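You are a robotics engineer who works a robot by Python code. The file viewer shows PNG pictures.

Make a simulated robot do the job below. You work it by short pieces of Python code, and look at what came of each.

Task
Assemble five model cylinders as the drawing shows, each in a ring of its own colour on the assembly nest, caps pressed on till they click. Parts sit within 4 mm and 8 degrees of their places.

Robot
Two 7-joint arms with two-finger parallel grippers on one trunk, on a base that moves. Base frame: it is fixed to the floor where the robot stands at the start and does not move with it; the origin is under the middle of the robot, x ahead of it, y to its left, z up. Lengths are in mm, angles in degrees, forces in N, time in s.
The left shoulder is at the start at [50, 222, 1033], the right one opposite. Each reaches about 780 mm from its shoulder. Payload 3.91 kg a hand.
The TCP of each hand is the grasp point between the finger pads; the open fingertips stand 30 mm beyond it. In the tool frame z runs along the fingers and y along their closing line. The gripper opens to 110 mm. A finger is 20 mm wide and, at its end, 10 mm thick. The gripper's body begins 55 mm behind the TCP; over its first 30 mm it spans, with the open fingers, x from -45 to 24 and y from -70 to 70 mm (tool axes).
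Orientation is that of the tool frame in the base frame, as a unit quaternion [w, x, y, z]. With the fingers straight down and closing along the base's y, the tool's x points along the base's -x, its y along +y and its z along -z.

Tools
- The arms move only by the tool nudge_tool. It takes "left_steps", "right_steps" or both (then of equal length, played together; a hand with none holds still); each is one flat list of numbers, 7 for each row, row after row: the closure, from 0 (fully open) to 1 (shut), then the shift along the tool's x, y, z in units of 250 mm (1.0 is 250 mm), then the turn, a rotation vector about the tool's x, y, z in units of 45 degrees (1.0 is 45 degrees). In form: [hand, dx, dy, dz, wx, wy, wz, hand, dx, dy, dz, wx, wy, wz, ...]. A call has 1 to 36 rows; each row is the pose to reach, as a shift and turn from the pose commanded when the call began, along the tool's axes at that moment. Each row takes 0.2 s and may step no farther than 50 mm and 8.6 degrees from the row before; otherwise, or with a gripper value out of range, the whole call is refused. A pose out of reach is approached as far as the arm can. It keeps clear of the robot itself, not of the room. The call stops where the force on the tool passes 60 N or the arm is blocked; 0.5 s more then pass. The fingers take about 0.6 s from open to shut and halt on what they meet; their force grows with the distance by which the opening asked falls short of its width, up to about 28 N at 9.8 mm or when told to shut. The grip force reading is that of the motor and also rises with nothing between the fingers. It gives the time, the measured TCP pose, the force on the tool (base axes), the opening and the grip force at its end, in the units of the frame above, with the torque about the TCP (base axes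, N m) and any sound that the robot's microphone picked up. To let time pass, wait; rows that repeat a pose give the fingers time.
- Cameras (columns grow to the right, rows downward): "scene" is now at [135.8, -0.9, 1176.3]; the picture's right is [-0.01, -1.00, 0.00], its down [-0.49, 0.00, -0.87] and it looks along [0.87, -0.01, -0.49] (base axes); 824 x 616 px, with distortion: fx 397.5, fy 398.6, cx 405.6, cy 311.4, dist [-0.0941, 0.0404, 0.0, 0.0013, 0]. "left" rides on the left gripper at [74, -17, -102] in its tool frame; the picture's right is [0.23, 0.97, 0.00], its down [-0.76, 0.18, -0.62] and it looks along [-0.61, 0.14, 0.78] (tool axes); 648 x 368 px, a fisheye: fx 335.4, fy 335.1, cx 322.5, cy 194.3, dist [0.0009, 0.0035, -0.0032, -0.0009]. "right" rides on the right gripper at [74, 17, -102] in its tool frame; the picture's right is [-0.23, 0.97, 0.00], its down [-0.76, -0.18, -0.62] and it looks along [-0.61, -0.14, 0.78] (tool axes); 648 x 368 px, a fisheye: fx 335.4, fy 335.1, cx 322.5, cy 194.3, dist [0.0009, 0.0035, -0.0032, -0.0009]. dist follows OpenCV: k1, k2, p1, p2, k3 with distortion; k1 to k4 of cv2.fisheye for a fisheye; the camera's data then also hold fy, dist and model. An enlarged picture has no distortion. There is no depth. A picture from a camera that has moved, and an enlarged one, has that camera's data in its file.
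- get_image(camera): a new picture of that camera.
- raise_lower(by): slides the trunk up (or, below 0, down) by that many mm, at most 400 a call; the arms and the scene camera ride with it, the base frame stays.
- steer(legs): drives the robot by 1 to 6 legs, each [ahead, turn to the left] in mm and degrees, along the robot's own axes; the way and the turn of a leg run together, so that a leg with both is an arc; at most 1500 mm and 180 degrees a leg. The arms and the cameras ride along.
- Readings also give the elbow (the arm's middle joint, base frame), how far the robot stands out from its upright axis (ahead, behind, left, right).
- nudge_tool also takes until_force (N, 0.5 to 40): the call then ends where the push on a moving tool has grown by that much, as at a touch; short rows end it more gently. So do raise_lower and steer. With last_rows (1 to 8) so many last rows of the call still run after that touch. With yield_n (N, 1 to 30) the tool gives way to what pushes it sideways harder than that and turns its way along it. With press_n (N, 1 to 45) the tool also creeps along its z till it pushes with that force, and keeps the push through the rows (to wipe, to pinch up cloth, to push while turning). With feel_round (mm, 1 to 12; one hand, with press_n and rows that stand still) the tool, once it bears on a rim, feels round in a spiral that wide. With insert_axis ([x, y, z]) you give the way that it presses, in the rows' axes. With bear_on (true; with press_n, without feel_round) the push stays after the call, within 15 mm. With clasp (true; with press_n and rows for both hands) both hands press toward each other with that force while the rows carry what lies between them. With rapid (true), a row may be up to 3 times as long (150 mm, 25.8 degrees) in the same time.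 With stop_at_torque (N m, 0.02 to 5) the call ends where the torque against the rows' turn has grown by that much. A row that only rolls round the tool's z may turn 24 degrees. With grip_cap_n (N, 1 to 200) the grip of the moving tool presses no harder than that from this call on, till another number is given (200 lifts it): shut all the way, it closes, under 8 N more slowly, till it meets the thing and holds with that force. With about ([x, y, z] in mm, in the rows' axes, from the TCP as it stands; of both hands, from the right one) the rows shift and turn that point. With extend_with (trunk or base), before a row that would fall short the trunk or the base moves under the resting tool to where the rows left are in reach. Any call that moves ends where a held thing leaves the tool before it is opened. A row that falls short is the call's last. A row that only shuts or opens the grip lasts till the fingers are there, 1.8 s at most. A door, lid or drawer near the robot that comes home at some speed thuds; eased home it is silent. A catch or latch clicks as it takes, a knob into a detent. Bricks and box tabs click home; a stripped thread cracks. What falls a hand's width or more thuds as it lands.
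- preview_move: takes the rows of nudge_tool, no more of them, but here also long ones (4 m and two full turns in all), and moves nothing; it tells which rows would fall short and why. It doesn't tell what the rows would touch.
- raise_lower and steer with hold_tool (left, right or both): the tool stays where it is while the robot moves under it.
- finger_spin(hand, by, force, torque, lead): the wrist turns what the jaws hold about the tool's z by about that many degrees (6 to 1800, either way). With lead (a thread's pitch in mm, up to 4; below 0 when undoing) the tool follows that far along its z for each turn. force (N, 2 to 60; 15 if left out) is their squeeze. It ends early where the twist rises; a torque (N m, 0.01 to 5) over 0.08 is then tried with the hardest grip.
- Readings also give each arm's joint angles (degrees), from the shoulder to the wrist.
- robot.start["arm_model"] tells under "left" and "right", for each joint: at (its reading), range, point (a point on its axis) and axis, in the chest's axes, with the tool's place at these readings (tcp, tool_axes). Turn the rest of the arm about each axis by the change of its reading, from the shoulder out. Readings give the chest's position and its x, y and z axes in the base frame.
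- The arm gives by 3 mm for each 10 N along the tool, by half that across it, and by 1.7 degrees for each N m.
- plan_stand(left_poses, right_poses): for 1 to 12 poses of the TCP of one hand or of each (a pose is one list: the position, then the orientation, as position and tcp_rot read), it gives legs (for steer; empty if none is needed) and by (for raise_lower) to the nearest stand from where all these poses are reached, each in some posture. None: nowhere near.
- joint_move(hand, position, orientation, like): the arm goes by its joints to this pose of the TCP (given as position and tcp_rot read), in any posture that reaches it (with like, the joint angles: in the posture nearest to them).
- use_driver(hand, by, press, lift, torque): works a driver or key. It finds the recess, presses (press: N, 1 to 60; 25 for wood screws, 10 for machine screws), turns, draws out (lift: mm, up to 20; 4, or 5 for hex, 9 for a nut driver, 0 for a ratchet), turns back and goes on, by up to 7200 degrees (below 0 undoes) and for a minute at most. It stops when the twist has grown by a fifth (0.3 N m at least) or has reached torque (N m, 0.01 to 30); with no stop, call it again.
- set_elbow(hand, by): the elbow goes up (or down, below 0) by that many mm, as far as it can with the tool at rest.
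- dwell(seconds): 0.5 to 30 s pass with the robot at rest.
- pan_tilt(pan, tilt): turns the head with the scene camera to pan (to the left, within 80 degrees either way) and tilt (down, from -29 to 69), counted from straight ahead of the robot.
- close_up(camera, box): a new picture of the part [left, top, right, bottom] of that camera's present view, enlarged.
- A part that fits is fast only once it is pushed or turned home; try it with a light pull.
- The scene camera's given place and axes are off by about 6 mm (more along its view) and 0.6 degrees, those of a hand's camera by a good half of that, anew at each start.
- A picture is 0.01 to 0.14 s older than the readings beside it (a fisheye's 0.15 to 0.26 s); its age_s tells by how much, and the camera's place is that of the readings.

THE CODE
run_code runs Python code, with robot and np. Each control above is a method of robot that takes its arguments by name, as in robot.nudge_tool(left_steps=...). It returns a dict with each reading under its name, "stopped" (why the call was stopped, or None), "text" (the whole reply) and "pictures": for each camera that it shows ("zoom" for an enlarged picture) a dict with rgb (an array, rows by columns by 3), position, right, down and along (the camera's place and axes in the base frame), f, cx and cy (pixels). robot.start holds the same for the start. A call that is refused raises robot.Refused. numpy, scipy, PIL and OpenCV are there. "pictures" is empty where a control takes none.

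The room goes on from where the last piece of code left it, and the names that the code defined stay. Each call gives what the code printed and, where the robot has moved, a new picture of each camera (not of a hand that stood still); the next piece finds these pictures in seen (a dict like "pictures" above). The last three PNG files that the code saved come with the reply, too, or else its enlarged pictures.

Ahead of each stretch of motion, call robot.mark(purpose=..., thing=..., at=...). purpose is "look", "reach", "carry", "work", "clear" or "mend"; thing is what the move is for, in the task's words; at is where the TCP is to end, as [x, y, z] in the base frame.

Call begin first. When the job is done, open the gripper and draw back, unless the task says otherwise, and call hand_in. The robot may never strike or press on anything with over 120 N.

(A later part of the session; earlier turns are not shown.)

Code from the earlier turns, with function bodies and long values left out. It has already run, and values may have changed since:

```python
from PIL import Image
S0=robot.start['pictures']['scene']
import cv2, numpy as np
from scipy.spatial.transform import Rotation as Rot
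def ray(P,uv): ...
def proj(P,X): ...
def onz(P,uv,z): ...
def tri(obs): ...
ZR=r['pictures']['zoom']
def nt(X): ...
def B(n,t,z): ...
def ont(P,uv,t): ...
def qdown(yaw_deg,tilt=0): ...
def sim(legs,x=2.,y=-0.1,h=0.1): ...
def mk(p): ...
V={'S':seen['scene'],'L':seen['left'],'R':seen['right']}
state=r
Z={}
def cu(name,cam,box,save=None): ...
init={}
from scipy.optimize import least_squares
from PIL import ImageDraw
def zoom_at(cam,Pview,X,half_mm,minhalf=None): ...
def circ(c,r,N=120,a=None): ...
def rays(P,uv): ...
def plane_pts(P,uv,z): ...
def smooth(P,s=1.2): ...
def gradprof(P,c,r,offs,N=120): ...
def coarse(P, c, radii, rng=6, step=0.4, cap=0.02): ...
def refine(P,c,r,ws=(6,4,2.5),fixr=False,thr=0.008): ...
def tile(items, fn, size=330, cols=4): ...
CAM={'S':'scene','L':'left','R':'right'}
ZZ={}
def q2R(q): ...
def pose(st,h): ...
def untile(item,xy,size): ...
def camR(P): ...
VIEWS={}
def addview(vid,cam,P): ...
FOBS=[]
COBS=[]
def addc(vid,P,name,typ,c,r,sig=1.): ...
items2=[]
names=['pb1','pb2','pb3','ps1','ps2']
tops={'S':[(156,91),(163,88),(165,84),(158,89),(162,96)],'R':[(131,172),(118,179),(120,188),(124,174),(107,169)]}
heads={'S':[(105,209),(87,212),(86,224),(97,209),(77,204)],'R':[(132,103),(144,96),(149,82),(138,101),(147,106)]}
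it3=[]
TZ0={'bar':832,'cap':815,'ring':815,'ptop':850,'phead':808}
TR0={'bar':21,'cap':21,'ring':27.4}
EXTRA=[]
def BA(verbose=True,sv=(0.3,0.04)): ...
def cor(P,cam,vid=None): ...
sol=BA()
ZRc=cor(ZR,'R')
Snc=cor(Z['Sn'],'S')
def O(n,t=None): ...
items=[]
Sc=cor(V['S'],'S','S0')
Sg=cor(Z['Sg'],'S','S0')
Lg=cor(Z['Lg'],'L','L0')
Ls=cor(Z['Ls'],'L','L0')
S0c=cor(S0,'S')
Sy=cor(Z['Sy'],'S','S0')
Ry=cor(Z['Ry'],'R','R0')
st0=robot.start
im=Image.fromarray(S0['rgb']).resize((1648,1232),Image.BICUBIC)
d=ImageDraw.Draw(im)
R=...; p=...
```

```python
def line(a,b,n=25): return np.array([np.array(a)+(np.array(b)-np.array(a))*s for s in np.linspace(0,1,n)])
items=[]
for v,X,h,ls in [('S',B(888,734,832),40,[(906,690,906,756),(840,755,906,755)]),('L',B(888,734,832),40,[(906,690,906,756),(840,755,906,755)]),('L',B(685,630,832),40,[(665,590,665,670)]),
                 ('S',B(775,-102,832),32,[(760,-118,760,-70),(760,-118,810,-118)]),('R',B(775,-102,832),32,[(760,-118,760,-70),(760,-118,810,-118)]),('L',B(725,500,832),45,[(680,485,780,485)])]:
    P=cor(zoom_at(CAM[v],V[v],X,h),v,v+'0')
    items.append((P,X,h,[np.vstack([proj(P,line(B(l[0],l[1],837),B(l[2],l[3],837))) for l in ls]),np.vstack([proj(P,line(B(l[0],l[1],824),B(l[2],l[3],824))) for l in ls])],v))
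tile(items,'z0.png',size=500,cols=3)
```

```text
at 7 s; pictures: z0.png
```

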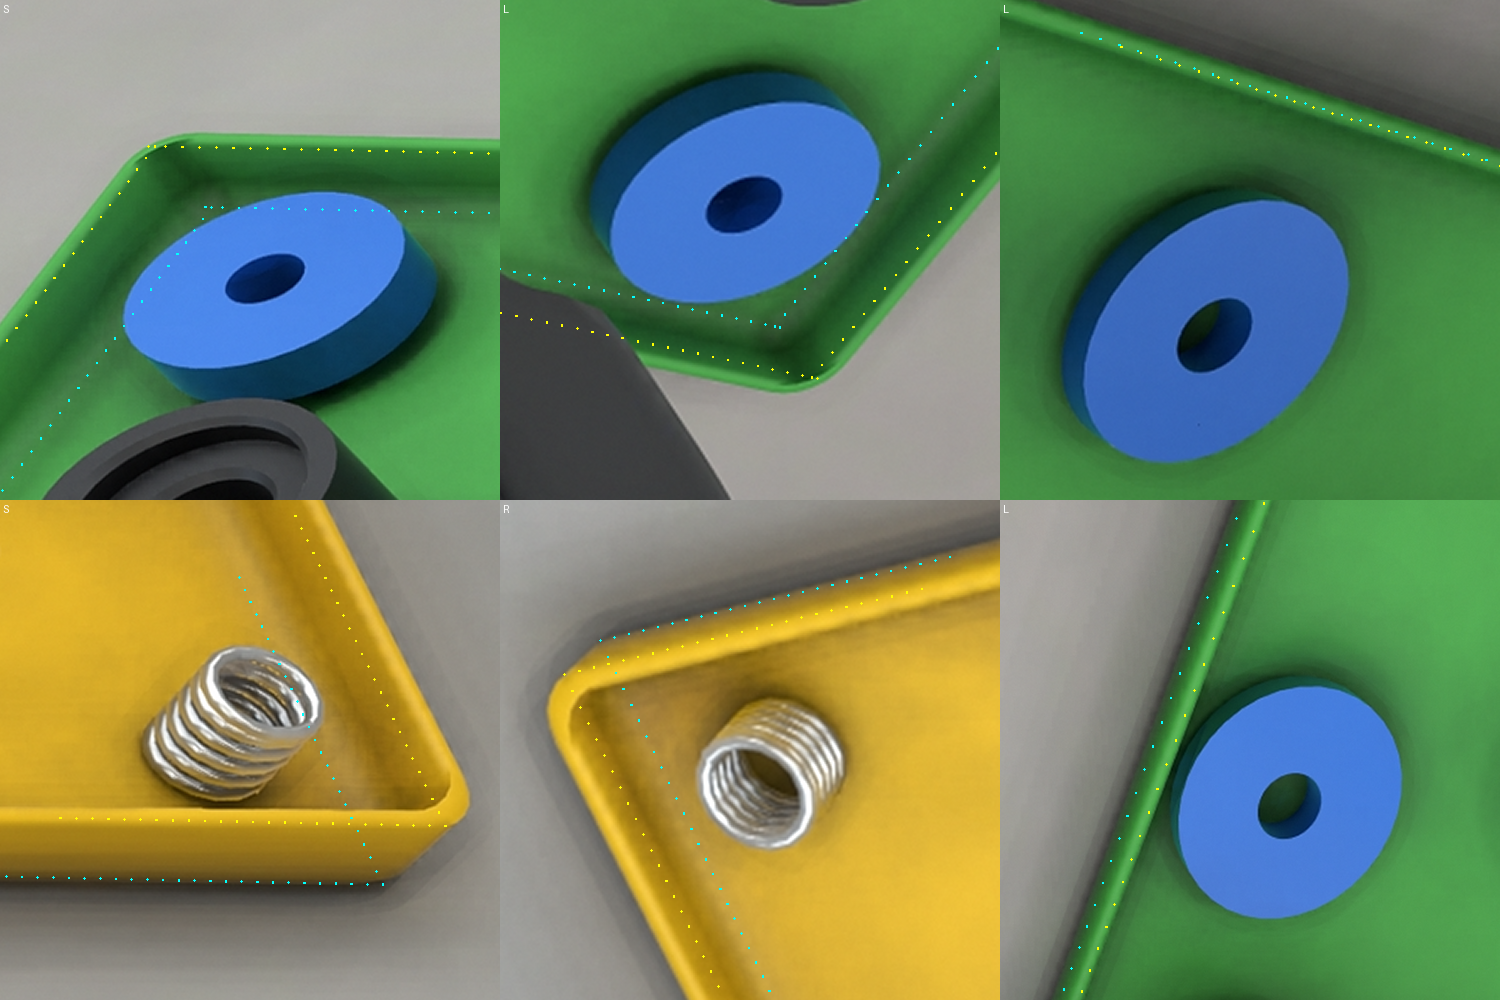

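```python
RD=np.diag([-1.,1,-1])
def Ryaw(y): return Rot.from_euler('z',y-33.5,degrees=True).as_matrix()@RD
def yaw_of(R):
    M=R@RD; y=np.degrees(np.arctan2(M[1,0],M[0,0]))+33.5
    return y
def tilt_of(R): return nt(R[:,2])[:2]*57.3
def clo(w): return float(np.clip(1-w/110.,0,1))
GRIP={'left':0.,'right':0.}
def dense(pts,rad):
    pts=[np.array(p,float) for p in pts]; out=[pts[0]]
    if np.isscalar(rad): rad=[rad]*len(pts)
    for i in range(1,len(pts)-1):
        a,b,c=pts[i-1:i+2]; la=np.linalg.norm(a-b);lc=np.linalg.norm(c-b)
        ra=min(rad[i],la*(0.5 if i>1 else 0.8));rc=min(rad[i],lc*(0.5 if i<len(pts)-2 else 0.8))
        A=b+(a-b)/max(la,1e-9)*ra;C=b+(c-b)/max(lc,1e-9)*rc
        out+=[(1-s)**2*A+2*s*(1-s)*b+s*s*C for s in np.linspace(0,1,25)]
    out.append(pts[-1]); out=np.array(out)
    s=np.r_[0,np.cumsum(np.linalg.norm(np.diff(out,axis=0),axis=1))]
    return out,s
def prof(N,ra=2.5,rb=3.):
    k=np.arange(N)+0.5
    v=np.minimum(1,np.minimum(k/ra,(N-k)/rb)); v=np.sin(v*np.pi/2)
    return np.cumsum(v)/v.sum()
def sstep(u,a,b,lin=0.75):
    x=np.clip((u-a)/(b-a),0,1); return lin*x+(1-lin)*x*x*(3-2*x)
def plan(h,way,yaw=None,w=None,rad=60,vmax=42,N=None,yawspan=(0,1),wspan=(0,0.7),Rg=None,st=None):
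    """way: base-frame points after the present one; gives [(closure,p,R)]"""
    p0,R0=pose(st or state,h)
    out,s=dense([p0]+list(way),rad)
    if Rg is None: Rg=R0 if yaw is None else Ryaw(yaw)
    rv=Rot.from_matrix(R0.T@Rg).as_rotvec(); ang=np.degrees(np.linalg.norm(rv))
    c0=GRIP[h]; c1=c0 if w is None else clo(w)
    for n in ([N] if N else range(2,80)):
        u=prof(n); tt=(np.arange(n)+1)/n
        P=np.stack([np.interp(u*s[-1],s,out[:,k]) for k in range(3)],1)
        f=sstep(u,*yawspan)
        if np.linalg.norm(np.diff(np.vstack([p0,P]),axis=0),axis=1).max()<=vmax and (np.diff(np.r_[0,f])*ang).max()<=8.2: break
    return [(c0+(c1-c0)*sstep(tt[i],*wspan),P[i],R0@Rot.from_rotvec(rv*f[i]).as_matrix()) for i in range(n)]
def rows(h,tr):
    p0,R0=pose(state,h); o=[]
    for c,p,R in tr: o+=[float(np.clip(c,0,1))]+list(R0.T@(p-p0)/250)+list(np.degrees(Rot.from_matrix(R0.T@R).as_rotvec())/45)
    return [round(float(v),5) for v in o]
def show(h,r=None):
    r=r or state;p,R=pose(r,h)
    print(h,'ntz',nt(p),'yaw %.1f'%yaw_of(R),'tilt',tilt_of(R),'w',r[h+'_grip_width'],'gf',r[h+'_finger_force'],'F',nt(r[h+'_contact_force']),'T',nt(r[h+'_torque']),'elbow',nt(r[h+'_elbow']).round(),'q',r[h+'_joint angles'])
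def run(left=None,right=None,quiet=False,**kw):
    global state
    a={}
    if left and right:
        n=max(len(left),len(right)); left=left+[left[-1]]*(n-len(left)); right=right+[right[-1]]*(n-len(right))
    if left: a['left_steps']=rows('left',left)
    if right: a['right_steps']=rows('right',right)
    r=robot.nudge_tool(**a,**kw); state=r
    if left: GRIP['left']=left[-1][0]
    if right: GRIP['right']=right[-1][0]
    extra=[l for l in r['text'].split('\n') if not l.startswith(('left_','right_','trunk','robot x','stands','chest','head'))]
    if not quiet or r['stopped']:
        print(extra,'stopped:',r['stopped'],'chest z',r['chest position'][2])
        if left: show('left')
        if right: show('right')
    return r
def prev(left=None,right=None):
    a={}
    if left and right:
        n=max(len(left),len(right)); left=left+[left[-1]]*(n-len(left)); right=right+[right[-1]]*(n-len(right))
    if left: a['left_steps']=rows('left',left)
    if right: a['right_steps']=rows('right',right)
    print(robot.preview_move(**a)['text'])
def mark(purpose,thing,at): robot.mark(purpose=purpose,thing=thing,at=[round(float(v),1) for v in at])
def at(n,z): return np.r_[sol['o'+n],z]
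show('left');show('right')
tl=plan('left',[at('redB',1000),at('redB',905)],yaw=90,w=56,yawspan=(0,0.9),rad=90)
tr=plan('right',[at('pb2',1000),at('pb2',918)],yaw=0,w=28,rad=90,N=len(tl))
print(len(tl)); prev(tl,tr)
```

```text
left ntz [ 732.96  393.88 1124.7 ] yaw 0.9 tilt [0. 0.] w 110.2 gf 0.1 F [0.92 0.25 0.3 ] T [ 0.01 -0.01  0.01] elbow [ 628.  646. 1222.] q [111.0, 40.3, -79.9, 106.9, -66.8, 107.2, -108.3]
right ntz [ 731.3    86.02 1185.8 ] yaw 0.7 tilt [0. 0.] w 110.3 gf 0.1 F [0.08 0.06 0.8 ] T [-0.02  0.03  0.  ] elbow [ 630. -151. 1241.] q [116.3, 39.7, -75.7, 100.6, -61.9, 115.1, -110.1]
16
every row is in reach
at 7 s; pictures: scene
```

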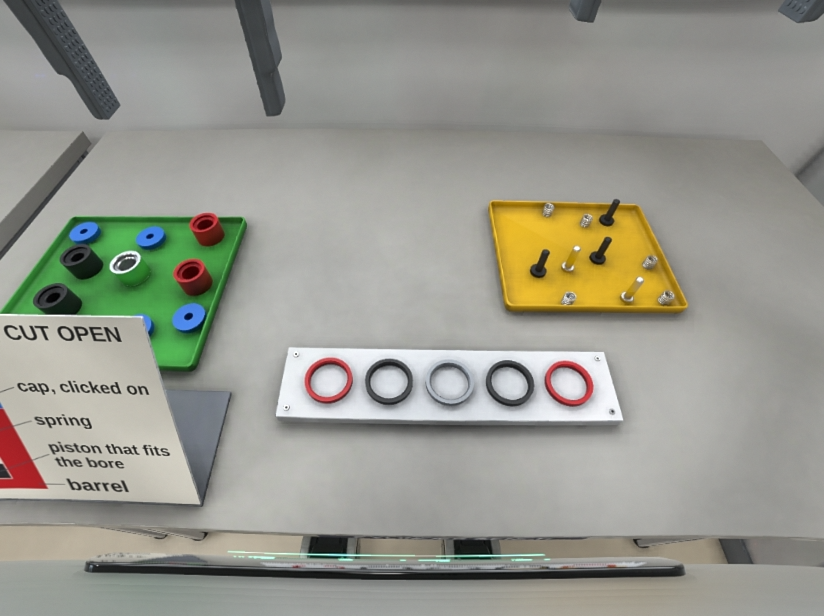

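```python
tl=plan('left',[at('redB',1030),at('redB',965)],yaw=90,w=56,rad=90)
tr=plan('right',[at('pb2',1020),at('pb2',950)],yaw=0,w=28,rad=90,N=len(tl))
mark('reach','red barrel',at('redB',965))
r=run(tl,tr)
```

```text
['time: 10.7', "left joints allow a turn about the tool's z of: [120.0, -220.0]", "right joints allow a turn about the tool's z of: [310.0, -30.0]"] stopped: None chest z 1132.7
left ntz [791.6  522.51 965.  ] yaw 90.1 tilt [0.05 0.1 ] w 56.4 gf 0.0 F [0.09 0.78 0.5 ] T [ 0.05 -0.02  0.02] elbow [ 572.  712. 1164.] q [101.9, 58.5, -101.0, 104.8, -84.3, 87.5, -45.0]
right ntz [848.27 -27.11 950.2 ] yaw -0.1 tilt [0.19 0.18] w 28.0 gf 0.0 F [-0.33 -0.22 -0.3 ] T [-0.01  0.03 -0.01] elbow [ 614. -197. 1164.] q [99.2, 51.4, -101.8, 91.1, -84.3, 85.2, -140.4]
at 11 s; pictures: scene, right, left
```

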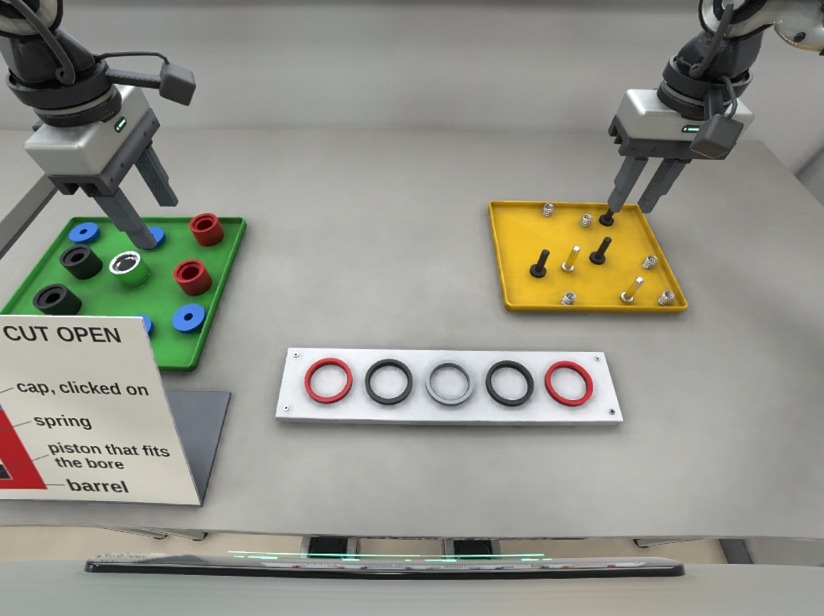

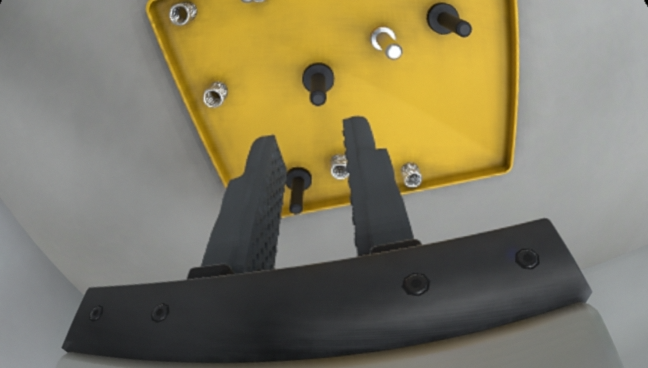

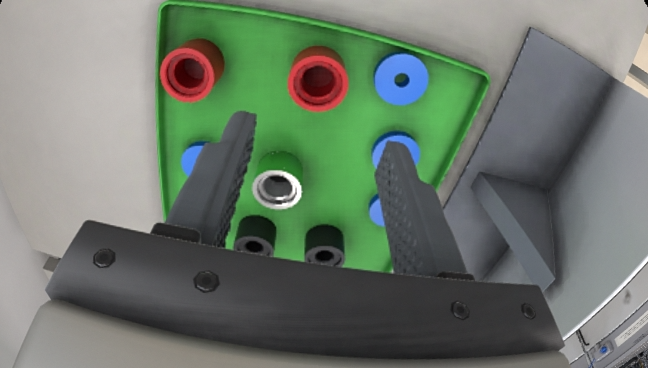

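```python
TYPR={'bar':20.,'cap':20.,'ring':26.,'ptop':3.05}
def typ_of(n): return {'cap':'cap','rin':'ring'}.get(n[:3],'ptop' if n[0]=='p' else ('spr' if n[0]=='s' and n[1].isdigit() else 'bar'))
VC=[0]
def newview(v,P=None):
    VC[0]+=1; vid=v+str(VC[0]); P=P or state['pictures'][CAM[v]]
    return vid,P
def fitc(v,Pv,X,r0,rng=2.,half=None,fixr=False,ws=(5,3,2),extra=()):
    Pc=cor(Pv,v)
    Praw=zoom_at(CAM[v],Pc,X,half or r0+10,minhalf=30); P=cor(Praw,v)
    c=np.array(X,float)
    if rng: c,_=coarse(P,c,[(r0,0)]+list(extra),rng=rng,step=max(0.1,rng/12))
    c,rr,e,rms=refine(P,c,r0,ws=ws,fixr=fixr)
    return Praw,P,c,rr,e,rms
def observe(v,names,Pv=None,vid=None,add=True,rng=2.):
    if vid is None: vid,Pv=newview(v,Pv)
    if add: addview(vid,v,Pv)
    its=[];out={}
    for n in names:
        t=typ_of(n);X=np.r_[sol['o'+n],sol['z'+t]]; r0=float(sol['r'+t][0]) if 'r'+t in sol else TYPR[t]
        Praw,P,c,rr,e,rms=fitc(v,Pv,X,r0,rng=rng if t!='ptop' else 1.2,half=14 if t=='ptop' else None)
        ok=len(e)>45 and abs(rr-r0)<0.6
        print(vid,n,'d',nt(c-X)[:2],'r %.2f n %d rms %.2f'%(rr,len(e),rms),'' if ok else 'REJECT')
        its.append((P,c,r0+8,[e],vid+n)); out[n]=c
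        if add and ok:
            d=rays(Praw,proj(P,c))[0];D=np.linalg.norm(c-P['position'])
            COBS[:]=[o for o in COBS if not (o[0]==vid and o[1]==n and o[2]==t)]
            COBS.append((vid,n,t,d,None if t=='ptop' else rr/D,1.3 if len(e)>90 else 2.5))
    return its,out
i1,_=observe('L',['redA','redB','silv','cap1','blkA','blkB'])
i2,_=observe('R',['pb1','pb2','pb3','ps1'])
tile(i1+i2,'z0.png',size=300,cols=5)
```

```text
Traceback (most recent call last):
  File "code20", line 30, in <module>
    i1,_=observe('L',['redA','redB','silv','cap1','blkA','blkB'])
         ~~~~~~~^^^^^^^^^^^^^^^^^^^^^^^^^^^^^^^^^^^^^^^^^^^^^^^^^
  File "code20", line 16, in observe
    if vid is None: vid,Pv=newview(v,Pv)
                           ~~~~~~~^^^^^^
  File "code20", line 6, in newview
    VC[0]+=1; vid=v+str(VC[0]); P=P or state['pictures'][CAM[v]]
                                       ~~~~~~~~~~~~~~~~~^^^^^^^^
KeyError: 'left'
at 11 s; pictures: none, as the robot has not moved
```

```python
print(state['pictures'].keys())
def grab(v): return robot.get_image(camera=CAM[v])['pictures'][CAM[v]]
def newview(v,P=None):
    VC[0]+=1; vid=v+str(VC[0]); P=P or grab(v)
    return vid,P
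i1,_=observe('L',['redA','redB','silv','cap1','blkA','blkB'])
i2,_=observe('R',['pb1','pb2','pb3','ps1'])
tile(i1+i2,'z0.png',size=300,cols=5)
```

```text
dict_keys([])
L2 redA d [-1.66 -1.3 ] r 19.99 n 20 rms 0.06 REJECT
L2 redB d [ 0.1  -2.45] r 19.88 n 21 rms 0.07 REJECT
L2 silv d [0.29 2.3 ] r 19.90 n 16 rms 0.06 REJECT
L2 cap1 d [ 3.43 -0.42] r 19.83 n 9 rms 0.08 REJECT
L2 blkA d [1.48 0.4 ] r 19.89 n 13 rms 0.10 REJECT
L2 blkB d [0.55 1.63] r 19.79 n 10 rms 0.08 REJECT
R3 pb1 d [-0.05  1.  ] r 3.06 n 119 rms 0.04 
R3 pb2 d [0.01 1.6 ] r 3.04 n 120 rms 0.04 
R3 pb3 d [-0.14  1.67] r 3.02 n 109 rms 0.02 
R3 ps1 d [0.65 1.22] r 3.19 n 67 rms 0.05
at 11 s; pictures: z0.png
```

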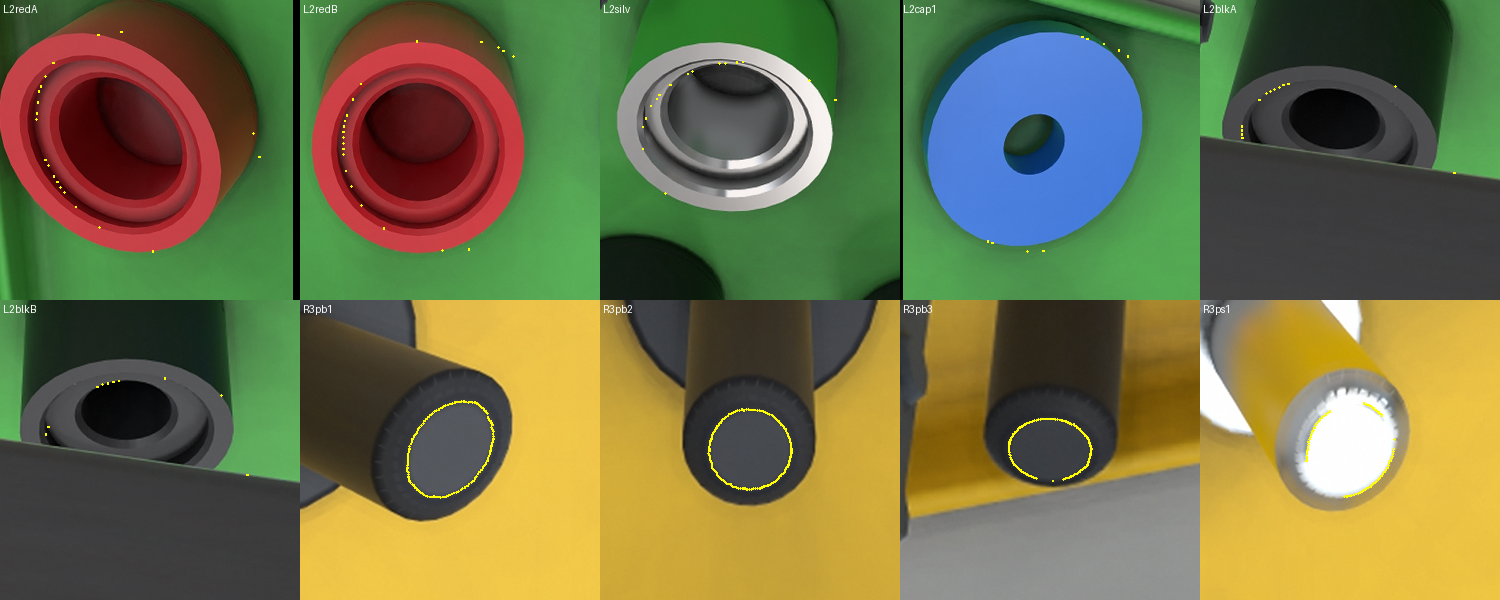

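```python
PL2=grab('L')
i1,_=observe('L',['redA','redB','silv','cap1','blkA','blkB'],Pv=PL2,vid='L2',rng=8)
sol=BA(2)
tile(i1,'z0.png',size=300,cols=3)
```

```text
L2 redA d [5.26 0.21] r 19.78 n 119 rms 0.04 
L2 redB d [ 5.71 -0.41] r 19.69 n 120 rms 0.03 
L2 silv d [ 5.43 -1.12] r 19.68 n 120 rms 0.04 
L2 cap1 d [ 6.67 -0.62] r 19.62 n 120 rms 0.03 
L2 blkA d [ 5.27 -1.44] r 19.68 n 65 rms 0.05 
L2 blkB d [ 5.93 -2.42] r 19.58 n 70 rms 0.05 
cost 37.6 n 290
camS [ 3.74  3.1  -1.23  0.63  0.39 -0.48] [0.74 0.76 0.59 0.11 0.08 0.07]
camL [ 0.41 -4.22  2.25 -0.56  0.03  0.14] [0.47 0.51 0.58 0.09 0.08 0.07]
camR [ 2.66  0.1   6.16  0.13 -0.04  0.31] [0.42 0.42 0.65 0.09 0.08 0.07]
vS0 [ 0.02  0.02 -0.    0.    0.   -0.  ] [0.3  0.3  0.3  0.04 0.04 0.04]
vL0 [-0.5  -0.39 -0.03  0.   -0.02 -0.03] [0.4  0.33 0.28 0.04 0.04 0.04]
vR0 [ 0.63 -0.33  0.06  0.02  0.03  0.  ] [0.42 0.33 0.29 0.04 0.04 0.04]
vL2 [ 0.52  0.3   0.04 -0.01  0.02  0.03] [0.41 0.31 0.28 0.04 0.04 0.04]
vR3 [-0.52  0.34 -0.02 -0.02 -0.03  0.  ] [0.39 0.33 0.29 0.04 0.04 0.04]
oblkA [819.16 695.11] [0.84 0.68]
oblkB [749.73 691.88] [0.73 0.72]
ocap1 [734.93 511.92] [0.51 0.4 ]
ocap2 [716.51 575.64] [0.58 0.54]
ocap3 [700.34 633.31] [0.64 0.66]
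ocap4 [874.24 620.03] [1.11 0.63]
ocap5 [883.89 729.27] [1.11 0.73]
opb1 [824.16  62.98] [0.47 0.42]
opb2 [850.81 -27.24] [0.52 0.57]
opb3 [929.79 -63.01] [0.65 0.78]
ops1 [831.87  20.63] [0.51 0.5 ]
ops2 [781.87 -48.59] [0.53 0.6 ]
oredA [883.56 532.9 ] [0.68 0.41]
oredB [794.03 523.37] [0.55 0.4 ]
oring1 [654.31 324.81] [1.59 0.49]
oring2 [654.69 258.52] [1.32 0.79]
oring3 [655.09 192.06] [1.06 1.18]
oring4 [655.36 125.64] [0.83 1.59]
oring5 [655.7   59.17] [0.64 2.01]
osilv [806.94 617.48] [0.69 0.54]
zbar [851.24] [0.91]
zcap [832.01] [0.94]
zphead [829.94] [0.97]
zptop [866.04] [0.82]
zring [838.] [3.]
rbar [19.98] [0.06]
rcap [20.03] [0.07]
rring [25.99] [0.21]
fing [ 9.72  0.3  29.85] [0.12 0.18 0.4 ]
[('S0', 'cap1', 'cap', 0.56, -0.03), ('S0', 'ps1', 'phead', 0.52, 0.0), ('S0', 'ps2', 'phead', 0.54, 0.0), ('L0', 'fing', -1, 1, 0.52), ('S0', 'fing', 1, -1, 0.64), ('S0', 'fing', 1, 1, 0.67), ('S0', 'fing', -1, -1, 0.65), ('S0', 'fing', 1, 1, 0.8)]
at 11 s; pictures: z0.png
```

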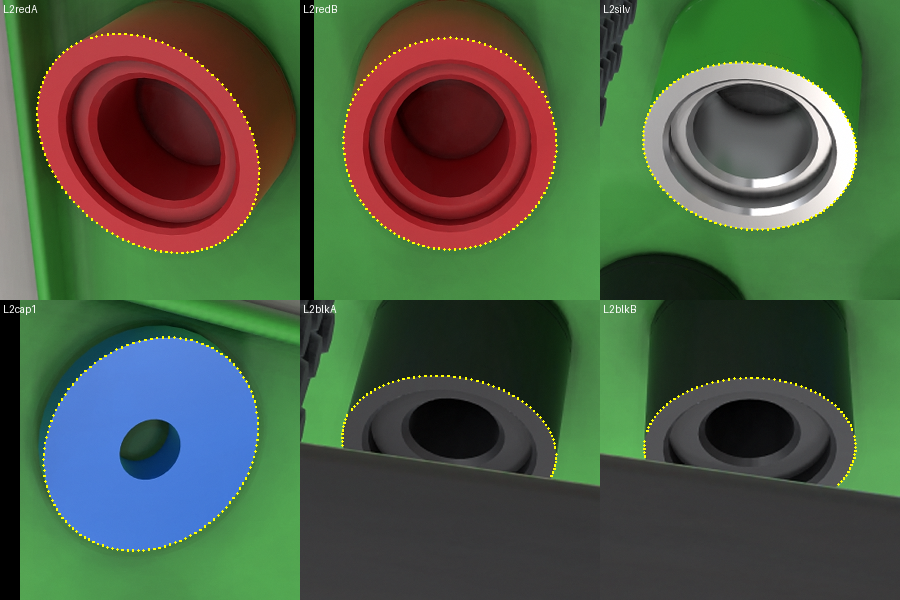

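```python
def finger_tiles(v,h):
    Pv=grab(v); p,R=pose(state,h); ho=state[h+'_grip_width']/2; its=[]
    for sy in (-1,1):
        c=p+R@np.array([0,sy*(ho+2),28])
        Praw=zoom_at(CAM[v],cor(Pv,v),c,17,minhalf=30);P=cor(Praw,v)
        fg=sol['fing']
        pts=proj(P,[p+R@np.array([sx*fg[0],sy*(ho+fg[1]),fg[2]]) for sx in (1,-1)])
        its.append((Praw,c,16,[pts],v+str(sy)))
    return its
fi=finger_tiles('L','left')+finger_tiles('R','right')
tile(fi,'z0.png',size=600,cols=2)
for v,h in [('L','left'),('R','right')]:
    for st,P in [(robot.start,robot.start['pictures'][h]),(state,grab(v))]:
        p,R=pose(st,h); print(v,R.T@(P['position']-p),(R.T@camR(P)*1000).ravel())
```

```text
L [  72.94  -17.45 -101.24] [ 225.96 -760.99 -608.14  974.14  177.55  139.77    1.61 -623.99  781.43]
L [  73.56  -17.78 -100.01] [ 225.5  -763.18 -605.57  974.24  177.33  139.3     1.07 -621.38  783.51]
R [  74.3    18.5  -101.14] [-228.33 -761.98 -606.02  973.58 -179.71 -140.86   -1.58 -622.17  782.88]
R [  73.78   17.7  -101.79] [-222.79 -763.5  -606.16  974.86 -172.94 -140.48    2.43 -622.22  782.84]
at 11 s; pictures: z0.png
```

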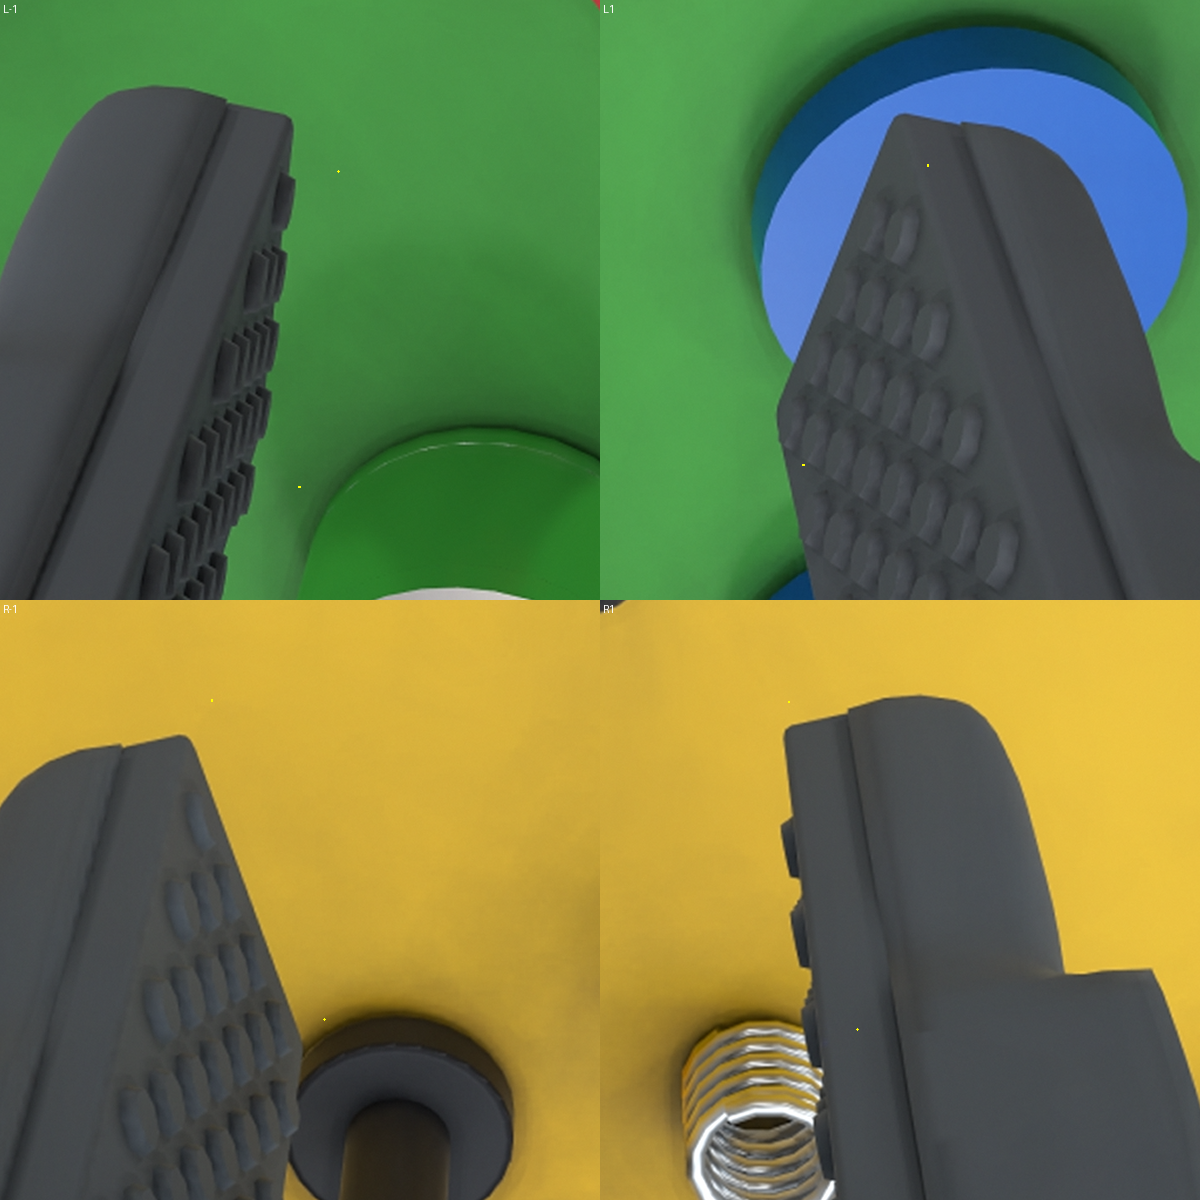

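```python
def mount(v):
    s=1 if v=='L' else -1
    rt=np.array([0.2255*s,0.9742,0]);al=np.array([-0.6065,0.1402*s,0.7826]);al/=np.linalg.norm(al);rt-=al*(rt@al);rt/=np.linalg.norm(rt)
    return np.array([73.7,-17.4*s,-101.6]),np.stack([rt,np.cross(al,rt),al],1)
def toolfrom(v,pc,Rc):
    m,Rm=mount(v); R=Rc@Rm.T; return pc-R@m,R
def toolP(v,Praw): return toolfrom(v,np.array(Praw['position'],float),camR(Praw))
F2=[]
for k,(v,p,R,sx,sy,ho,d) in enumerate(FOBS):
    hv=v[0] if v[0]!='S' else ('L' if nt(p)[1]>245 else 'R')
    p2,R2=toolfrom(hv,*VIEWS[hv+'0'][1:]); 
    if sx==1 and sy==1: print(v,hv,p2-p,np.degrees(Rot.from_matrix(R2@R.T).as_rotvec()))
    F2.append((v,p2,R2,sx,sy,ho,d))
FOBS[:]=F2
for it,vid,h,sy,cs in [(0,'L2','left',-1,{1:(294,116)}),(1,'L2','left',1,{1:(299,111),-1:(175,410)}),(2,'R3','right',-1,{1:(189,133),-1:(304,445)}),(3,'R3','right',1,{1:(184,127)})]:
    p,R=toolfrom(vid[0],*VIEWS[vid][1:])
    for sx,xy in cs.items():
        FOBS.append((vid,p,R,sx,sy,state[h+'_grip_width']/2,rays(fi[it][0],untile(fi[it],xy,600))[0]))
def BA(verbose=True,sv=(0.5,0.08)):
    vids=list(VIEWS); objs=sorted({o[1] for o in COBS}); tz=sorted({o[2] for o in COBS}); tr=sorted({o[2] for o in COBS if o[4] is not None})
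    idx={};x0=[]
    def add(k,v):
        idx[k]=slice(len(x0),len(x0)+len(v));x0.extend(sol[k] if k in sol else v)
    for c in 'SLR': add('cam'+c,[0]*6)
    for v in vids: add('v'+v,[0]*6)
    for n in objs:
        o=[o for o in COBS if o[1]==n][0]; p=VIEWS[o[0]][1]; X=p+o[3]*(TZ0[o[2]]-p[2])/o[3][2]; add('o'+n,list(X[:2]))
    for t in tz: add('z'+t,[TZ0[t]])
    for t in tr: add('r'+t,[TR0[t]])
    add('fing',[9.7,0.3,30])
    x0=np.array(x0,float)
    def vp(x,v,own=False):
        c,p,R=VIEWS[v]; d=x[idx['cam'+c]]+(0 if own else x[idx['v'+v]])
        return p+R@d[:3], R@Rot.from_rotvec(np.radians(d[3:])).as_matrix()@R.T
    def f(x,lab=False):
        res=[];L=[]
        PV={v:vp(x,v) for v in vids}
        for c in 'SLR':
            d=x[idx['cam'+c]]; s=np.array([4,4,7,.4,.4,.4]) if c=='S' else np.array([2.5,2.5,3.5,.3,.3,.3])
            res+=list(d/s)
        for v in vids: res+=list(x[idx['v'+v]]/np.array([sv[0]]*3+[sv[1]]*3))
        fg=x[idx['fing']]; res+=list((fg-[9.7,0.3,30])/[.5,.4,.4])
        for v,n,t,d,a,sg in COBS:
            p,dR=PV[v]; X=np.r_[x[idx['o'+n]],x[idx['z'+t]]]-p; D=np.linalg.norm(X)
            e=(X/D-dR@d)/(0.0005*sg); res+=list(e)
            er=0
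            if a is not None: er=(x[idx['r'+t]][0]/D-a)/(0.0003*sg); res.append(er)
            if lab: L.append((v,n,t,round(float(np.linalg.norm(X/D-dR@d)*D),2),round(float(er*0.0003*sg*D),2)))
        PO={v:vp(x,v,v[0]!='S') for v in {o[0] for o in FOBS}}
        for v,pt,R,sx,sy,ho,d in FOBS:
            p,dR=PO[v]; X=pt+R@np.array([sx*fg[0],sy*(ho+fg[1]),fg[2]])-p;D=np.linalg.norm(X)
            e=(X/D-dR@d)*D/(0.8 if v[0]=='S' else 0.2); res+=list(e)
            if lab: L.append((v,'fing',sx,sy,round(float(np.linalg.norm(X/D-dR@d)*D),2)))
        for g in EXTRA: res+=list(np.atleast_1d(g(x,idx)))
        return L if lab else np.array(res)
    s=least_squares(f,x0,loss='soft_l1',f_scale=2.0,x_scale=1.0,max_nfev=30)
    sd=np.sqrt(np.diag(np.linalg.pinv(s.jac.T@s.jac)))
    out={k:s.x[i] for k,i in idx.items()}; sds={k:sd[i] for k,i in idx.items()}
    if verbose:
        print('cost',round(s.cost,1),'n',len(s.fun))
        for k in out:
            if k[0]=='o': print(k[1:],nt(np.r_[out[k],0])[:2].round(1),end='; ')
            elif k[0]!='v' or verbose>1: print(k,out[k],sds[k])
        L=f(s.x,True); print([l for l in L if (l[4] if l[1]=='fing' else l[3])>0.35])
    return out
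sol=BA(2)
```

```text
L0 L [3.13 1.08 0.07] [-0.01 -0.05 -0.01]
R0 R [-0.55  0.65 -0.88] [-0.09 -0.04 -0.08]
S0 L [3.13 1.08 0.07] [-0.01 -0.05 -0.01]
S0 R [-0.55  0.65 -0.88] [-0.09 -0.04 -0.08]
cost 25.0 n 308
camS [ 2.42  3.81 -2.21  0.63  0.35 -0.35] [0.91 0.92 0.75 0.13 0.11 0.1 ]
camL [ 1.9  -1.58  2.58 -0.22 -0.04  0.23] [0.32 0.41 0.51 0.12 0.11 0.07]
camR [ 3.31 -1.3   4.75  0.08  0.03  0.37] [0.33 0.45 0.52 0.15 0.11 0.07]
vS0 [ 0.04  0.05 -0.01  0.02  0.01 -0.01] [0.5  0.5  0.5  0.08 0.08 0.08]
vL0 [ 0.   -0.3  -0.34  0.04  0.01 -0.03] [0.41 0.44 0.43 0.07 0.07 0.06]
vR0 [ 0.27 -0.25  0.16  0.02  0.03  0.04] [0.45 0.47 0.45 0.07 0.07 0.07]
vL2 [ 0.07  0.84 -0.09 -0.1  -0.01  0.1 ] [0.45 0.5  0.42 0.09 0.07 0.08]
vR3 [-0.51  0.53  0.15 -0.03 -0.06  0.03] [0.46 0.47 0.46 0.08 0.08 0.07]
blkA [818.4 695.9]; blkB [749.2 693. ]; cap1 [733.9 513.3]; cap2 [715.7 577.1]; cap3 [699.7 634.7]; cap4 [872.9 620.7]; cap5 [882.4 729.3]; pb1 [823.   64.3]; pb2 [849.6 -26.1]; pb3 [928.7 -62. ]; ps1 [830.7  21.8]; ps2 [780.5 -47.2]; redA [882.3 534. ]; redB [792.9 524.7]; ring1 [653.7 326.6]; ring2 [653.9 260.2]; ring3 [654.2 193.7]; ring4 [654.3 127.2]; ring5 [654.5  60.8]; silv [806.  618.5]; zbar [852.79] [0.94]
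zcap [834.] [0.96]
zphead [829.79] [1.01]
zptop [866.08] [0.86]
zring [838.] [3.]
rbar [19.95] [0.06]
rcap [19.98] [0.07]
rring [26.02] [0.21]
fing [ 9.79  0.85 29.88] [0.07 0.12 0.4 ]
[('S0', 'ps1', 'phead', 0.44, 0.0), ('S0', 'ps2', 'phead', 0.5, 0.0), ('L0', 'fing', -1, 1, 0.36), ('S0', 'fing', 1, -1, 0.59), ('S0', 'fing', 1, 1, 0.78), ('S0', 'fing', -1, 1, 0.82), ('S0', 'fing', 1, -1, 0.88), ('S0', 'fing', -1, -1, 0.39), ('S0', 'fing', 1, 1, 0.45)]
at 11 s; pictures: none, as the robot has not moved
```

```python
g=robot.get_image(camera='left'); print(g['text']); print(g.keys())
for v,h in [('L','left'),('R','right')]:
    P=grab(v); p,R=toolP(v,P); print(v,nt(p),yaw_of(R),tilt_of(R),'| reading',nt(pose(state,h)[0]), '| seen',nt(toolP(v,seen[h])[0]) if h in seen else None)
```

```text
taken
dict_keys(['stopped', 'text', 'taken', 'pictures'])
L [792.1  522.54 963.3 ] 90.12280366418422 [0.12 0.03] | reading [791.6  522.51 965.  ] | seen [792.1  522.54 963.3 ]
R [848.15 -26.86 950.36] 0.04596229365517246 [0.13 0.04] | reading [848.27 -27.11 950.2 ] | seen [848.15 -26.86 950.36]
at 11 s; pictures: none, as the robot has not moved
```

```python
HV={'left':'L','right':'R'}
CUR={};LAST={}
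def sync(h):
    LAST[h]=grab(HV[h]); CUR[h]=toolP(HV[h],LAST[h])
_pose=lambda st,h:(np.array(st[h+'_position'],float),q2R(st[h+'_tcp_rot']))
def pose(st,h): return CUR[h] if st is state else _pose(st,h)
sync('left');sync('right')
LOG=[]
def show(h,r=None):
    r=state;p,R=CUR[h];p2,R2=_pose(r,h)
    print(h,'ntz',nt(p),'(read',nt(p2-p).round(1),') yaw %.1f'%yaw_of(R),'tilt',tilt_of(R),'w',r[h+'_grip_width'],'gf',r[h+'_finger_force'],'F',nt(r[h+'_contact_force']).round(1),'T',nt(r[h+'_torque']),'elbow',nt(r[h+'_elbow']).round(),'q7',r[h+'_joint angles'][6])
def run(left=None,right=None,quiet=False,**kw):
    global state
    a={}
    if left and right:
        n=max(len(left),len(right)); left=left+[left[-1]]*(n-len(left)); right=right+[right[-1]]*(n-len(right))
    if left: a['left_steps']=rows('left',left)
    if right: a['right_steps']=rows('right',right)
    r=robot.nudge_tool(**a,**kw); state=r
    extra=[l for l in r['text'].split('\n') if not l.startswith(('left_','right_','trunk','robot x','stands','chest','head','left joints','right joints'))]
    print(extra,'stopped:',r['stopped'])
    for h,tr in (('left',left),('right',right)):
        if tr:
            GRIP[h]=tr[-1][0]; sync(h); show(h)
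            print('   off goal',nt(CUR[h][0]-tr[-1][1]))
    return r
def hold(tr_or_h,w,n=1):
    if isinstance(tr_or_h,str): p,R=CUR[tr_or_h]
    else: _,p,R=tr_or_h[-1]
    return [(clo(w),p,R)]*n
_,m=observe('L',['redB'],Pv=LAST['left'],vid='x',add=False)
g=np.r_[m['redB'][:2],868]
tl=plan('left',[g+[0,0,45],g],yaw=90,vmax=32)
mark('reach','red barrel',g)
r=run(tl+hold(tl,32))
```

```text
x redB d [ 0.43 -1.18] r 19.86 n 120 rms 0.03 
['time: 12.6'] stopped: None
left ntz [790.93 525.52 868.87] (read [-0.  -1.1  0. ] ) yaw 90.2 tilt [0.05 0.06] w 39.1 gf 18.8 F [-0.4 -0.1 -0.8] T [ 0.01 -0.03  0.02] elbow [ 579.  709. 1132.] q7 -44.9
   off goal [-2.4   1.97  0.87]
at 13 s; pictures: scene, left, 111_zoom.png
```

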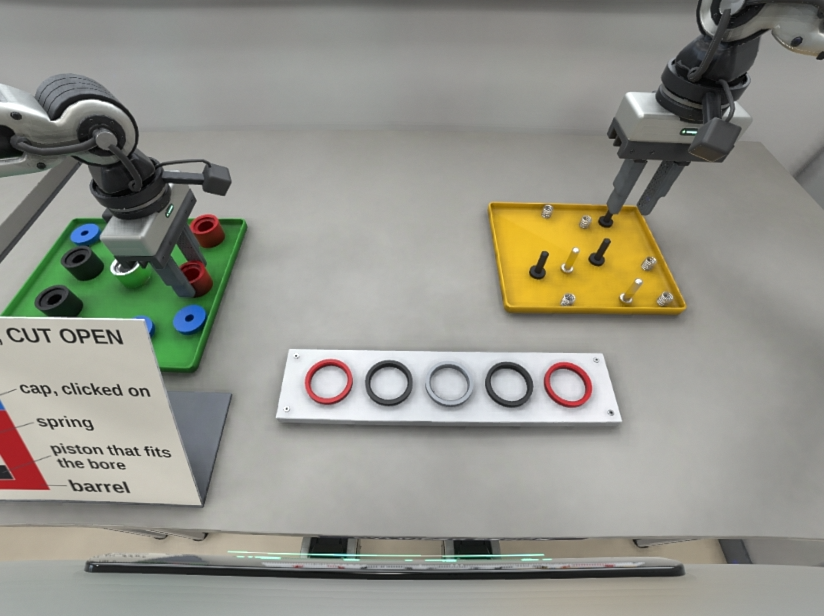

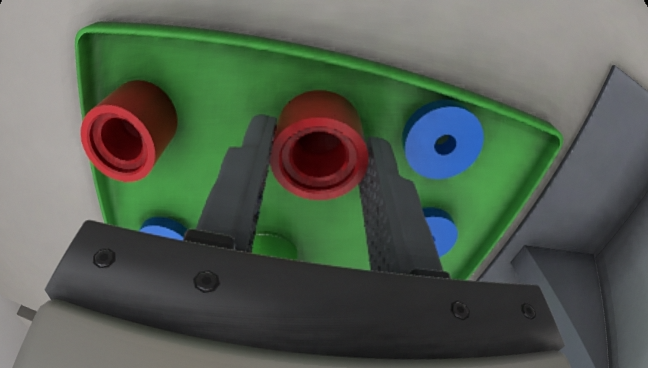

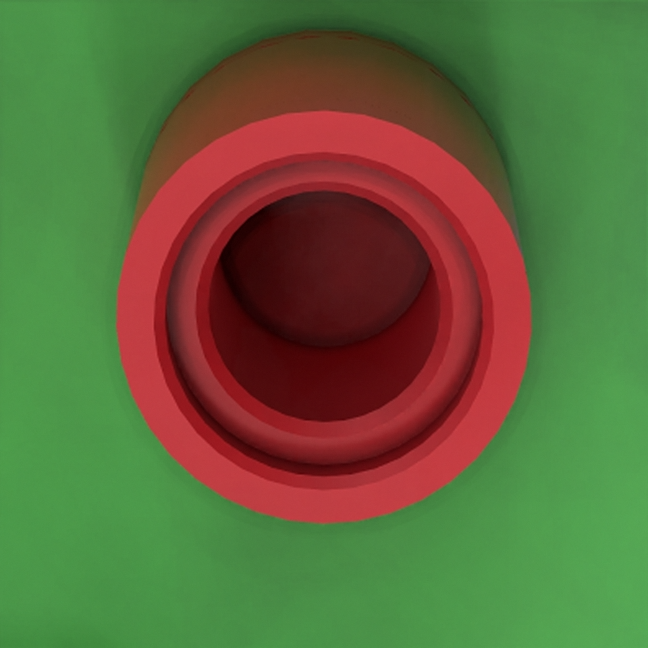

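```python
print(state['chest position'],state['chest axes'],state['robot x, y, heading'])
i1,_=observe('L',['redA','cap1'],Pv=LAST['left'],rng=5)
def free_circle(v,Pv,X,r0,rng=4,its=None,lab='',**kw):
    """circle of known radius, free height: returns centre"""
    Praw,P,c,rr,e,rms=fitc(v,Pv,X,r0,rng=rng,**kw)
    c2=P['position']+(c-P['position'])*r0/rr
    if its is not None: its.append((P,c,r0+8,[e],lab))
    return c2,len(e),rms
def intool(h,X): p,R=CUR[h]; return R.T@(X-p)
c,n,rms=free_circle('L',LAST['left'],O('redB'),19.97,its=i1,lab='held'); print(nt(c),n,rms,intool('left',c))
Ps=grab('S'); print(nt(Ps['position']),nt(V['S']['position']),np.degrees(Rot.from_matrix(camR(Ps)@camR(V['S']).T).as_rotvec()))
i2,_=observe('S',['ring1','ring5','cap5','pb1','redA'],Pv=Ps,rng=4)
tile(i1+i2,'z0.png',size=300,cols=4)
```

```text
[433.4, 3.8, 1135.9] [[0.8409, -0.5411, 0.0], [0.5411, 0.8409, 0.0], [0.0, 0.0, 1.0]] [432.6, 2.4, -32.6]
L4 redA d [-0.28  1.08] r 20.28 n 118 rms 0.04 
L4 cap1 d [-2.2   0.12] r 20.17 n 120 rms 0.03 
[790.98 524.55 854.11] 111 0.031508170279696074 [ 0.99 -0.04 14.76]
[ 474.28  244.96 1238.8 ] [ 474.11  244.85 1235.8 ] [-0.01 -0.   -0.02]
S5 ring1 d [-0.1   0.28] r 26.08 n 119 rms 0.04 
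S5 ring5 d [-0.14  0.24] r 26.12 n 120 rms 0.03 
S5 cap5 d [-0.05  0.49] r 19.99 n 120 rms 0.04 
S5 pb1 d [0.1  0.24] r 3.24 n 85 rms 0.08 
S5 redA d [-0.21  0.15] r 19.94 n 110 rms 0.06
at 13 s; pictures: z0.png
```

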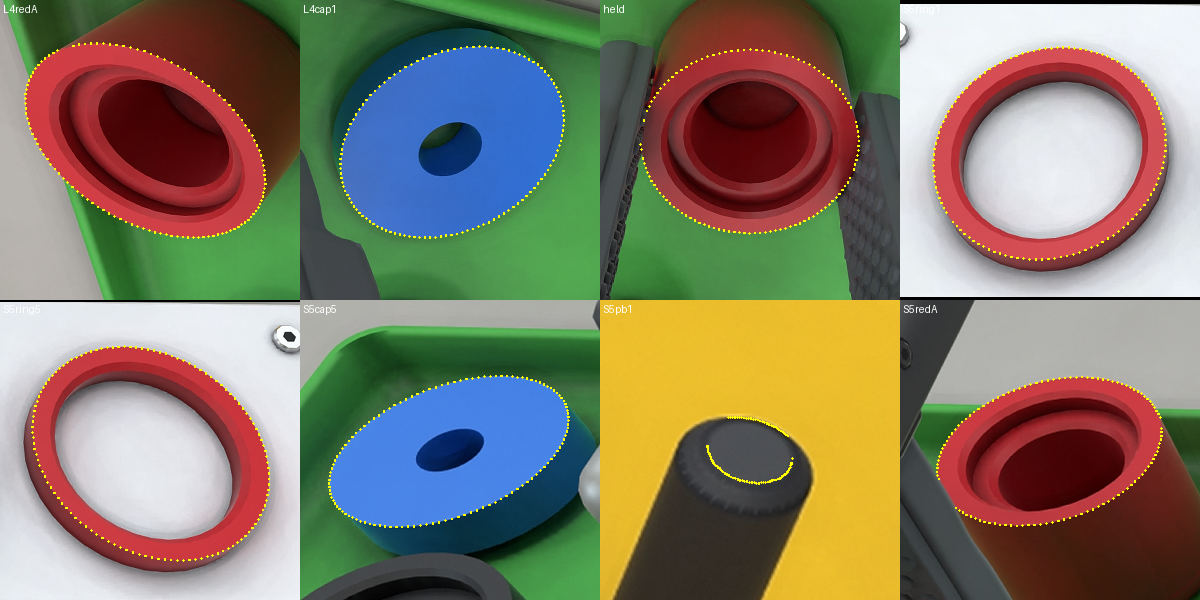

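```python
DELTA={'L':(np.eye(3),np.zeros(3)),'R':(np.eye(3),np.zeros(3)),'S':(np.eye(3),np.zeros(3))}
def cor(P,cam,vid=None):
    R=camR(P); d=sol['cam'+cam]+(sol['v'+vid] if vid and 'v'+vid in sol else 0)
    Q={k:v for k,v in P.items()}
    R2=R@Rot.from_rotvec(np.radians(d[3:])).as_matrix(); p2=np.array(P['position'])+R@d[:3]
    if vid is None: Rd,td=DELTA[cam]; R2=Rd@R2; p2=Rd@p2+td
    Q['position']=p2; Q['right'],Q['down'],Q['along']=R2.T
    return Q
def setcur(h,p,R):
    pr,Rr=toolP(HV[h],LAST[h]); CUR[h]=(np.array(p,float),R); Rd=R@Rr.T; DELTA[HV[h]]=(Rd,p-Rd@pr)
def sync(h,goal=None):
    LAST[h]=grab(HV[h]); p1,R1=toolP(HV[h],LAST[h]); p2,R2=_pose(state,h)
    p=(p1+p2)/2; R=Rot.from_matrix([R1,R2]).mean().as_matrix(); off=None
    if goal is not None:
        off=p-goal[0]
        if np.linalg.norm(off)<4:
            p=0.4*p+0.6*goal[0]; R=Rot.from_matrix([R,goal[1]]).mean().as_matrix()
    setcur(h,p,R); return off
def run(left=None,right=None,free=True,**kw):
    global state
    a={}
    if left and right:
        n=max(len(left),len(right)); left=left+[left[-1]]*(n-len(left)); right=right+[right[-1]]*(n-len(right))
    if left: a['left_steps']=rows('left',left)
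    if right: a['right_steps']=rows('right',right)
    r=robot.nudge_tool(**a,**kw); state=r
    extra=[l for l in r['text'].split('\n') if not l.startswith(('left_','right_','trunk','robot x','stands','chest','head','left joints','right joints'))]
    print(extra,'stopped:',r['stopped'])
    for h,tr in (('left',left),('right',right)):
        if tr:
            GRIP[h]=tr[-1][0]; off=sync(h,tr[-1][1:] if (free and not r['stopped']) else None); show(h)
            print('   off goal',nt(off if off is not None else CUR[h][0]-tr[-1][1]))
    return r
held=intool('left',c)
setcur('left',CUR['left'][0]+B(1.2,-0.7,-1.3),CUR['left'][1])
p,R=CUR['left']; g=at('ring1',903)-np.r_[(Ryaw(90)@held)[:2],0]
tl=plan('left',[p+[0,0,60],g+[0,0,25],g],yaw=90,rad=45)
mark('carry','red barrel',g)
r=run(tl)
```

```text
['time: 15.2'] stopped: None
left ntz [650.96 327.55 906.74] (read [-0.9 -0.5 -0.2] ) yaw 89.6 tilt [-0.05  0.1 ] w 39.1 gf 18.9 F [-0.3 -0.2  0.5] T [-0.01  0.    0.01] elbow [ 666.  609. 1153.] q7 6.8
   off goal [-2.68 -0.08  3.74]
at 15 s; pictures: scene, left
```

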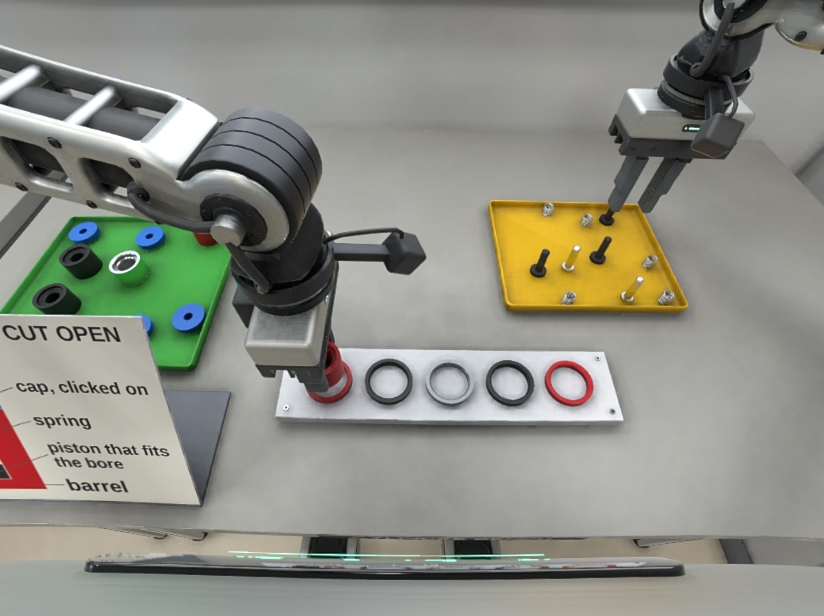

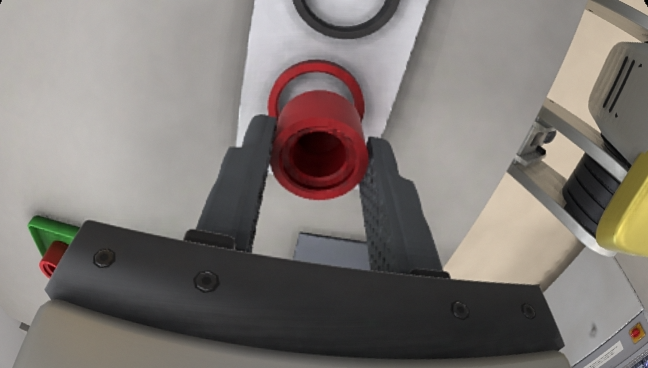

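```python
its=[]
p,R=CUR['left']
c,n,rms=free_circle('L',LAST['left'],p+R@held,19.97,rng=1.5,its=its,lab='held'); print('held',n,rms,intool('left',c))
for nme in ['ring1','ring2']:
    Praw,P,cc,rr,e,rms=fitc('L',LAST['left'],O(nme),26.05,rng=5); its.append((P,cc,36,[e],nme))
    print(nme,nt(cc),nt(cc-O(nme)),rr,len(e),rms)
    if nme=='ring1':
        its.append((P,cc,30,[proj(P,circ(cc,22.5)),proj(P,circ(cc-[0,0,6],21)),proj(P,circ(c-[0,0,30],20))],'model'))
tile(its,'z0.png',size=600,cols=2)
```

```text
held 109 0.03220665673625651 [ 1.01 -0.02 14.77]
ring1 [652.67 327.99 838.  ] [-1.    1.35  0.  ] 26.33684948173352 76 0.04437507132873877
ring2 [652.31 260.91 838.  ] [-1.6   0.67  0.  ] 26.34297350406614 75 0.0315242134689607
at 15 s; pictures: z0.png
```

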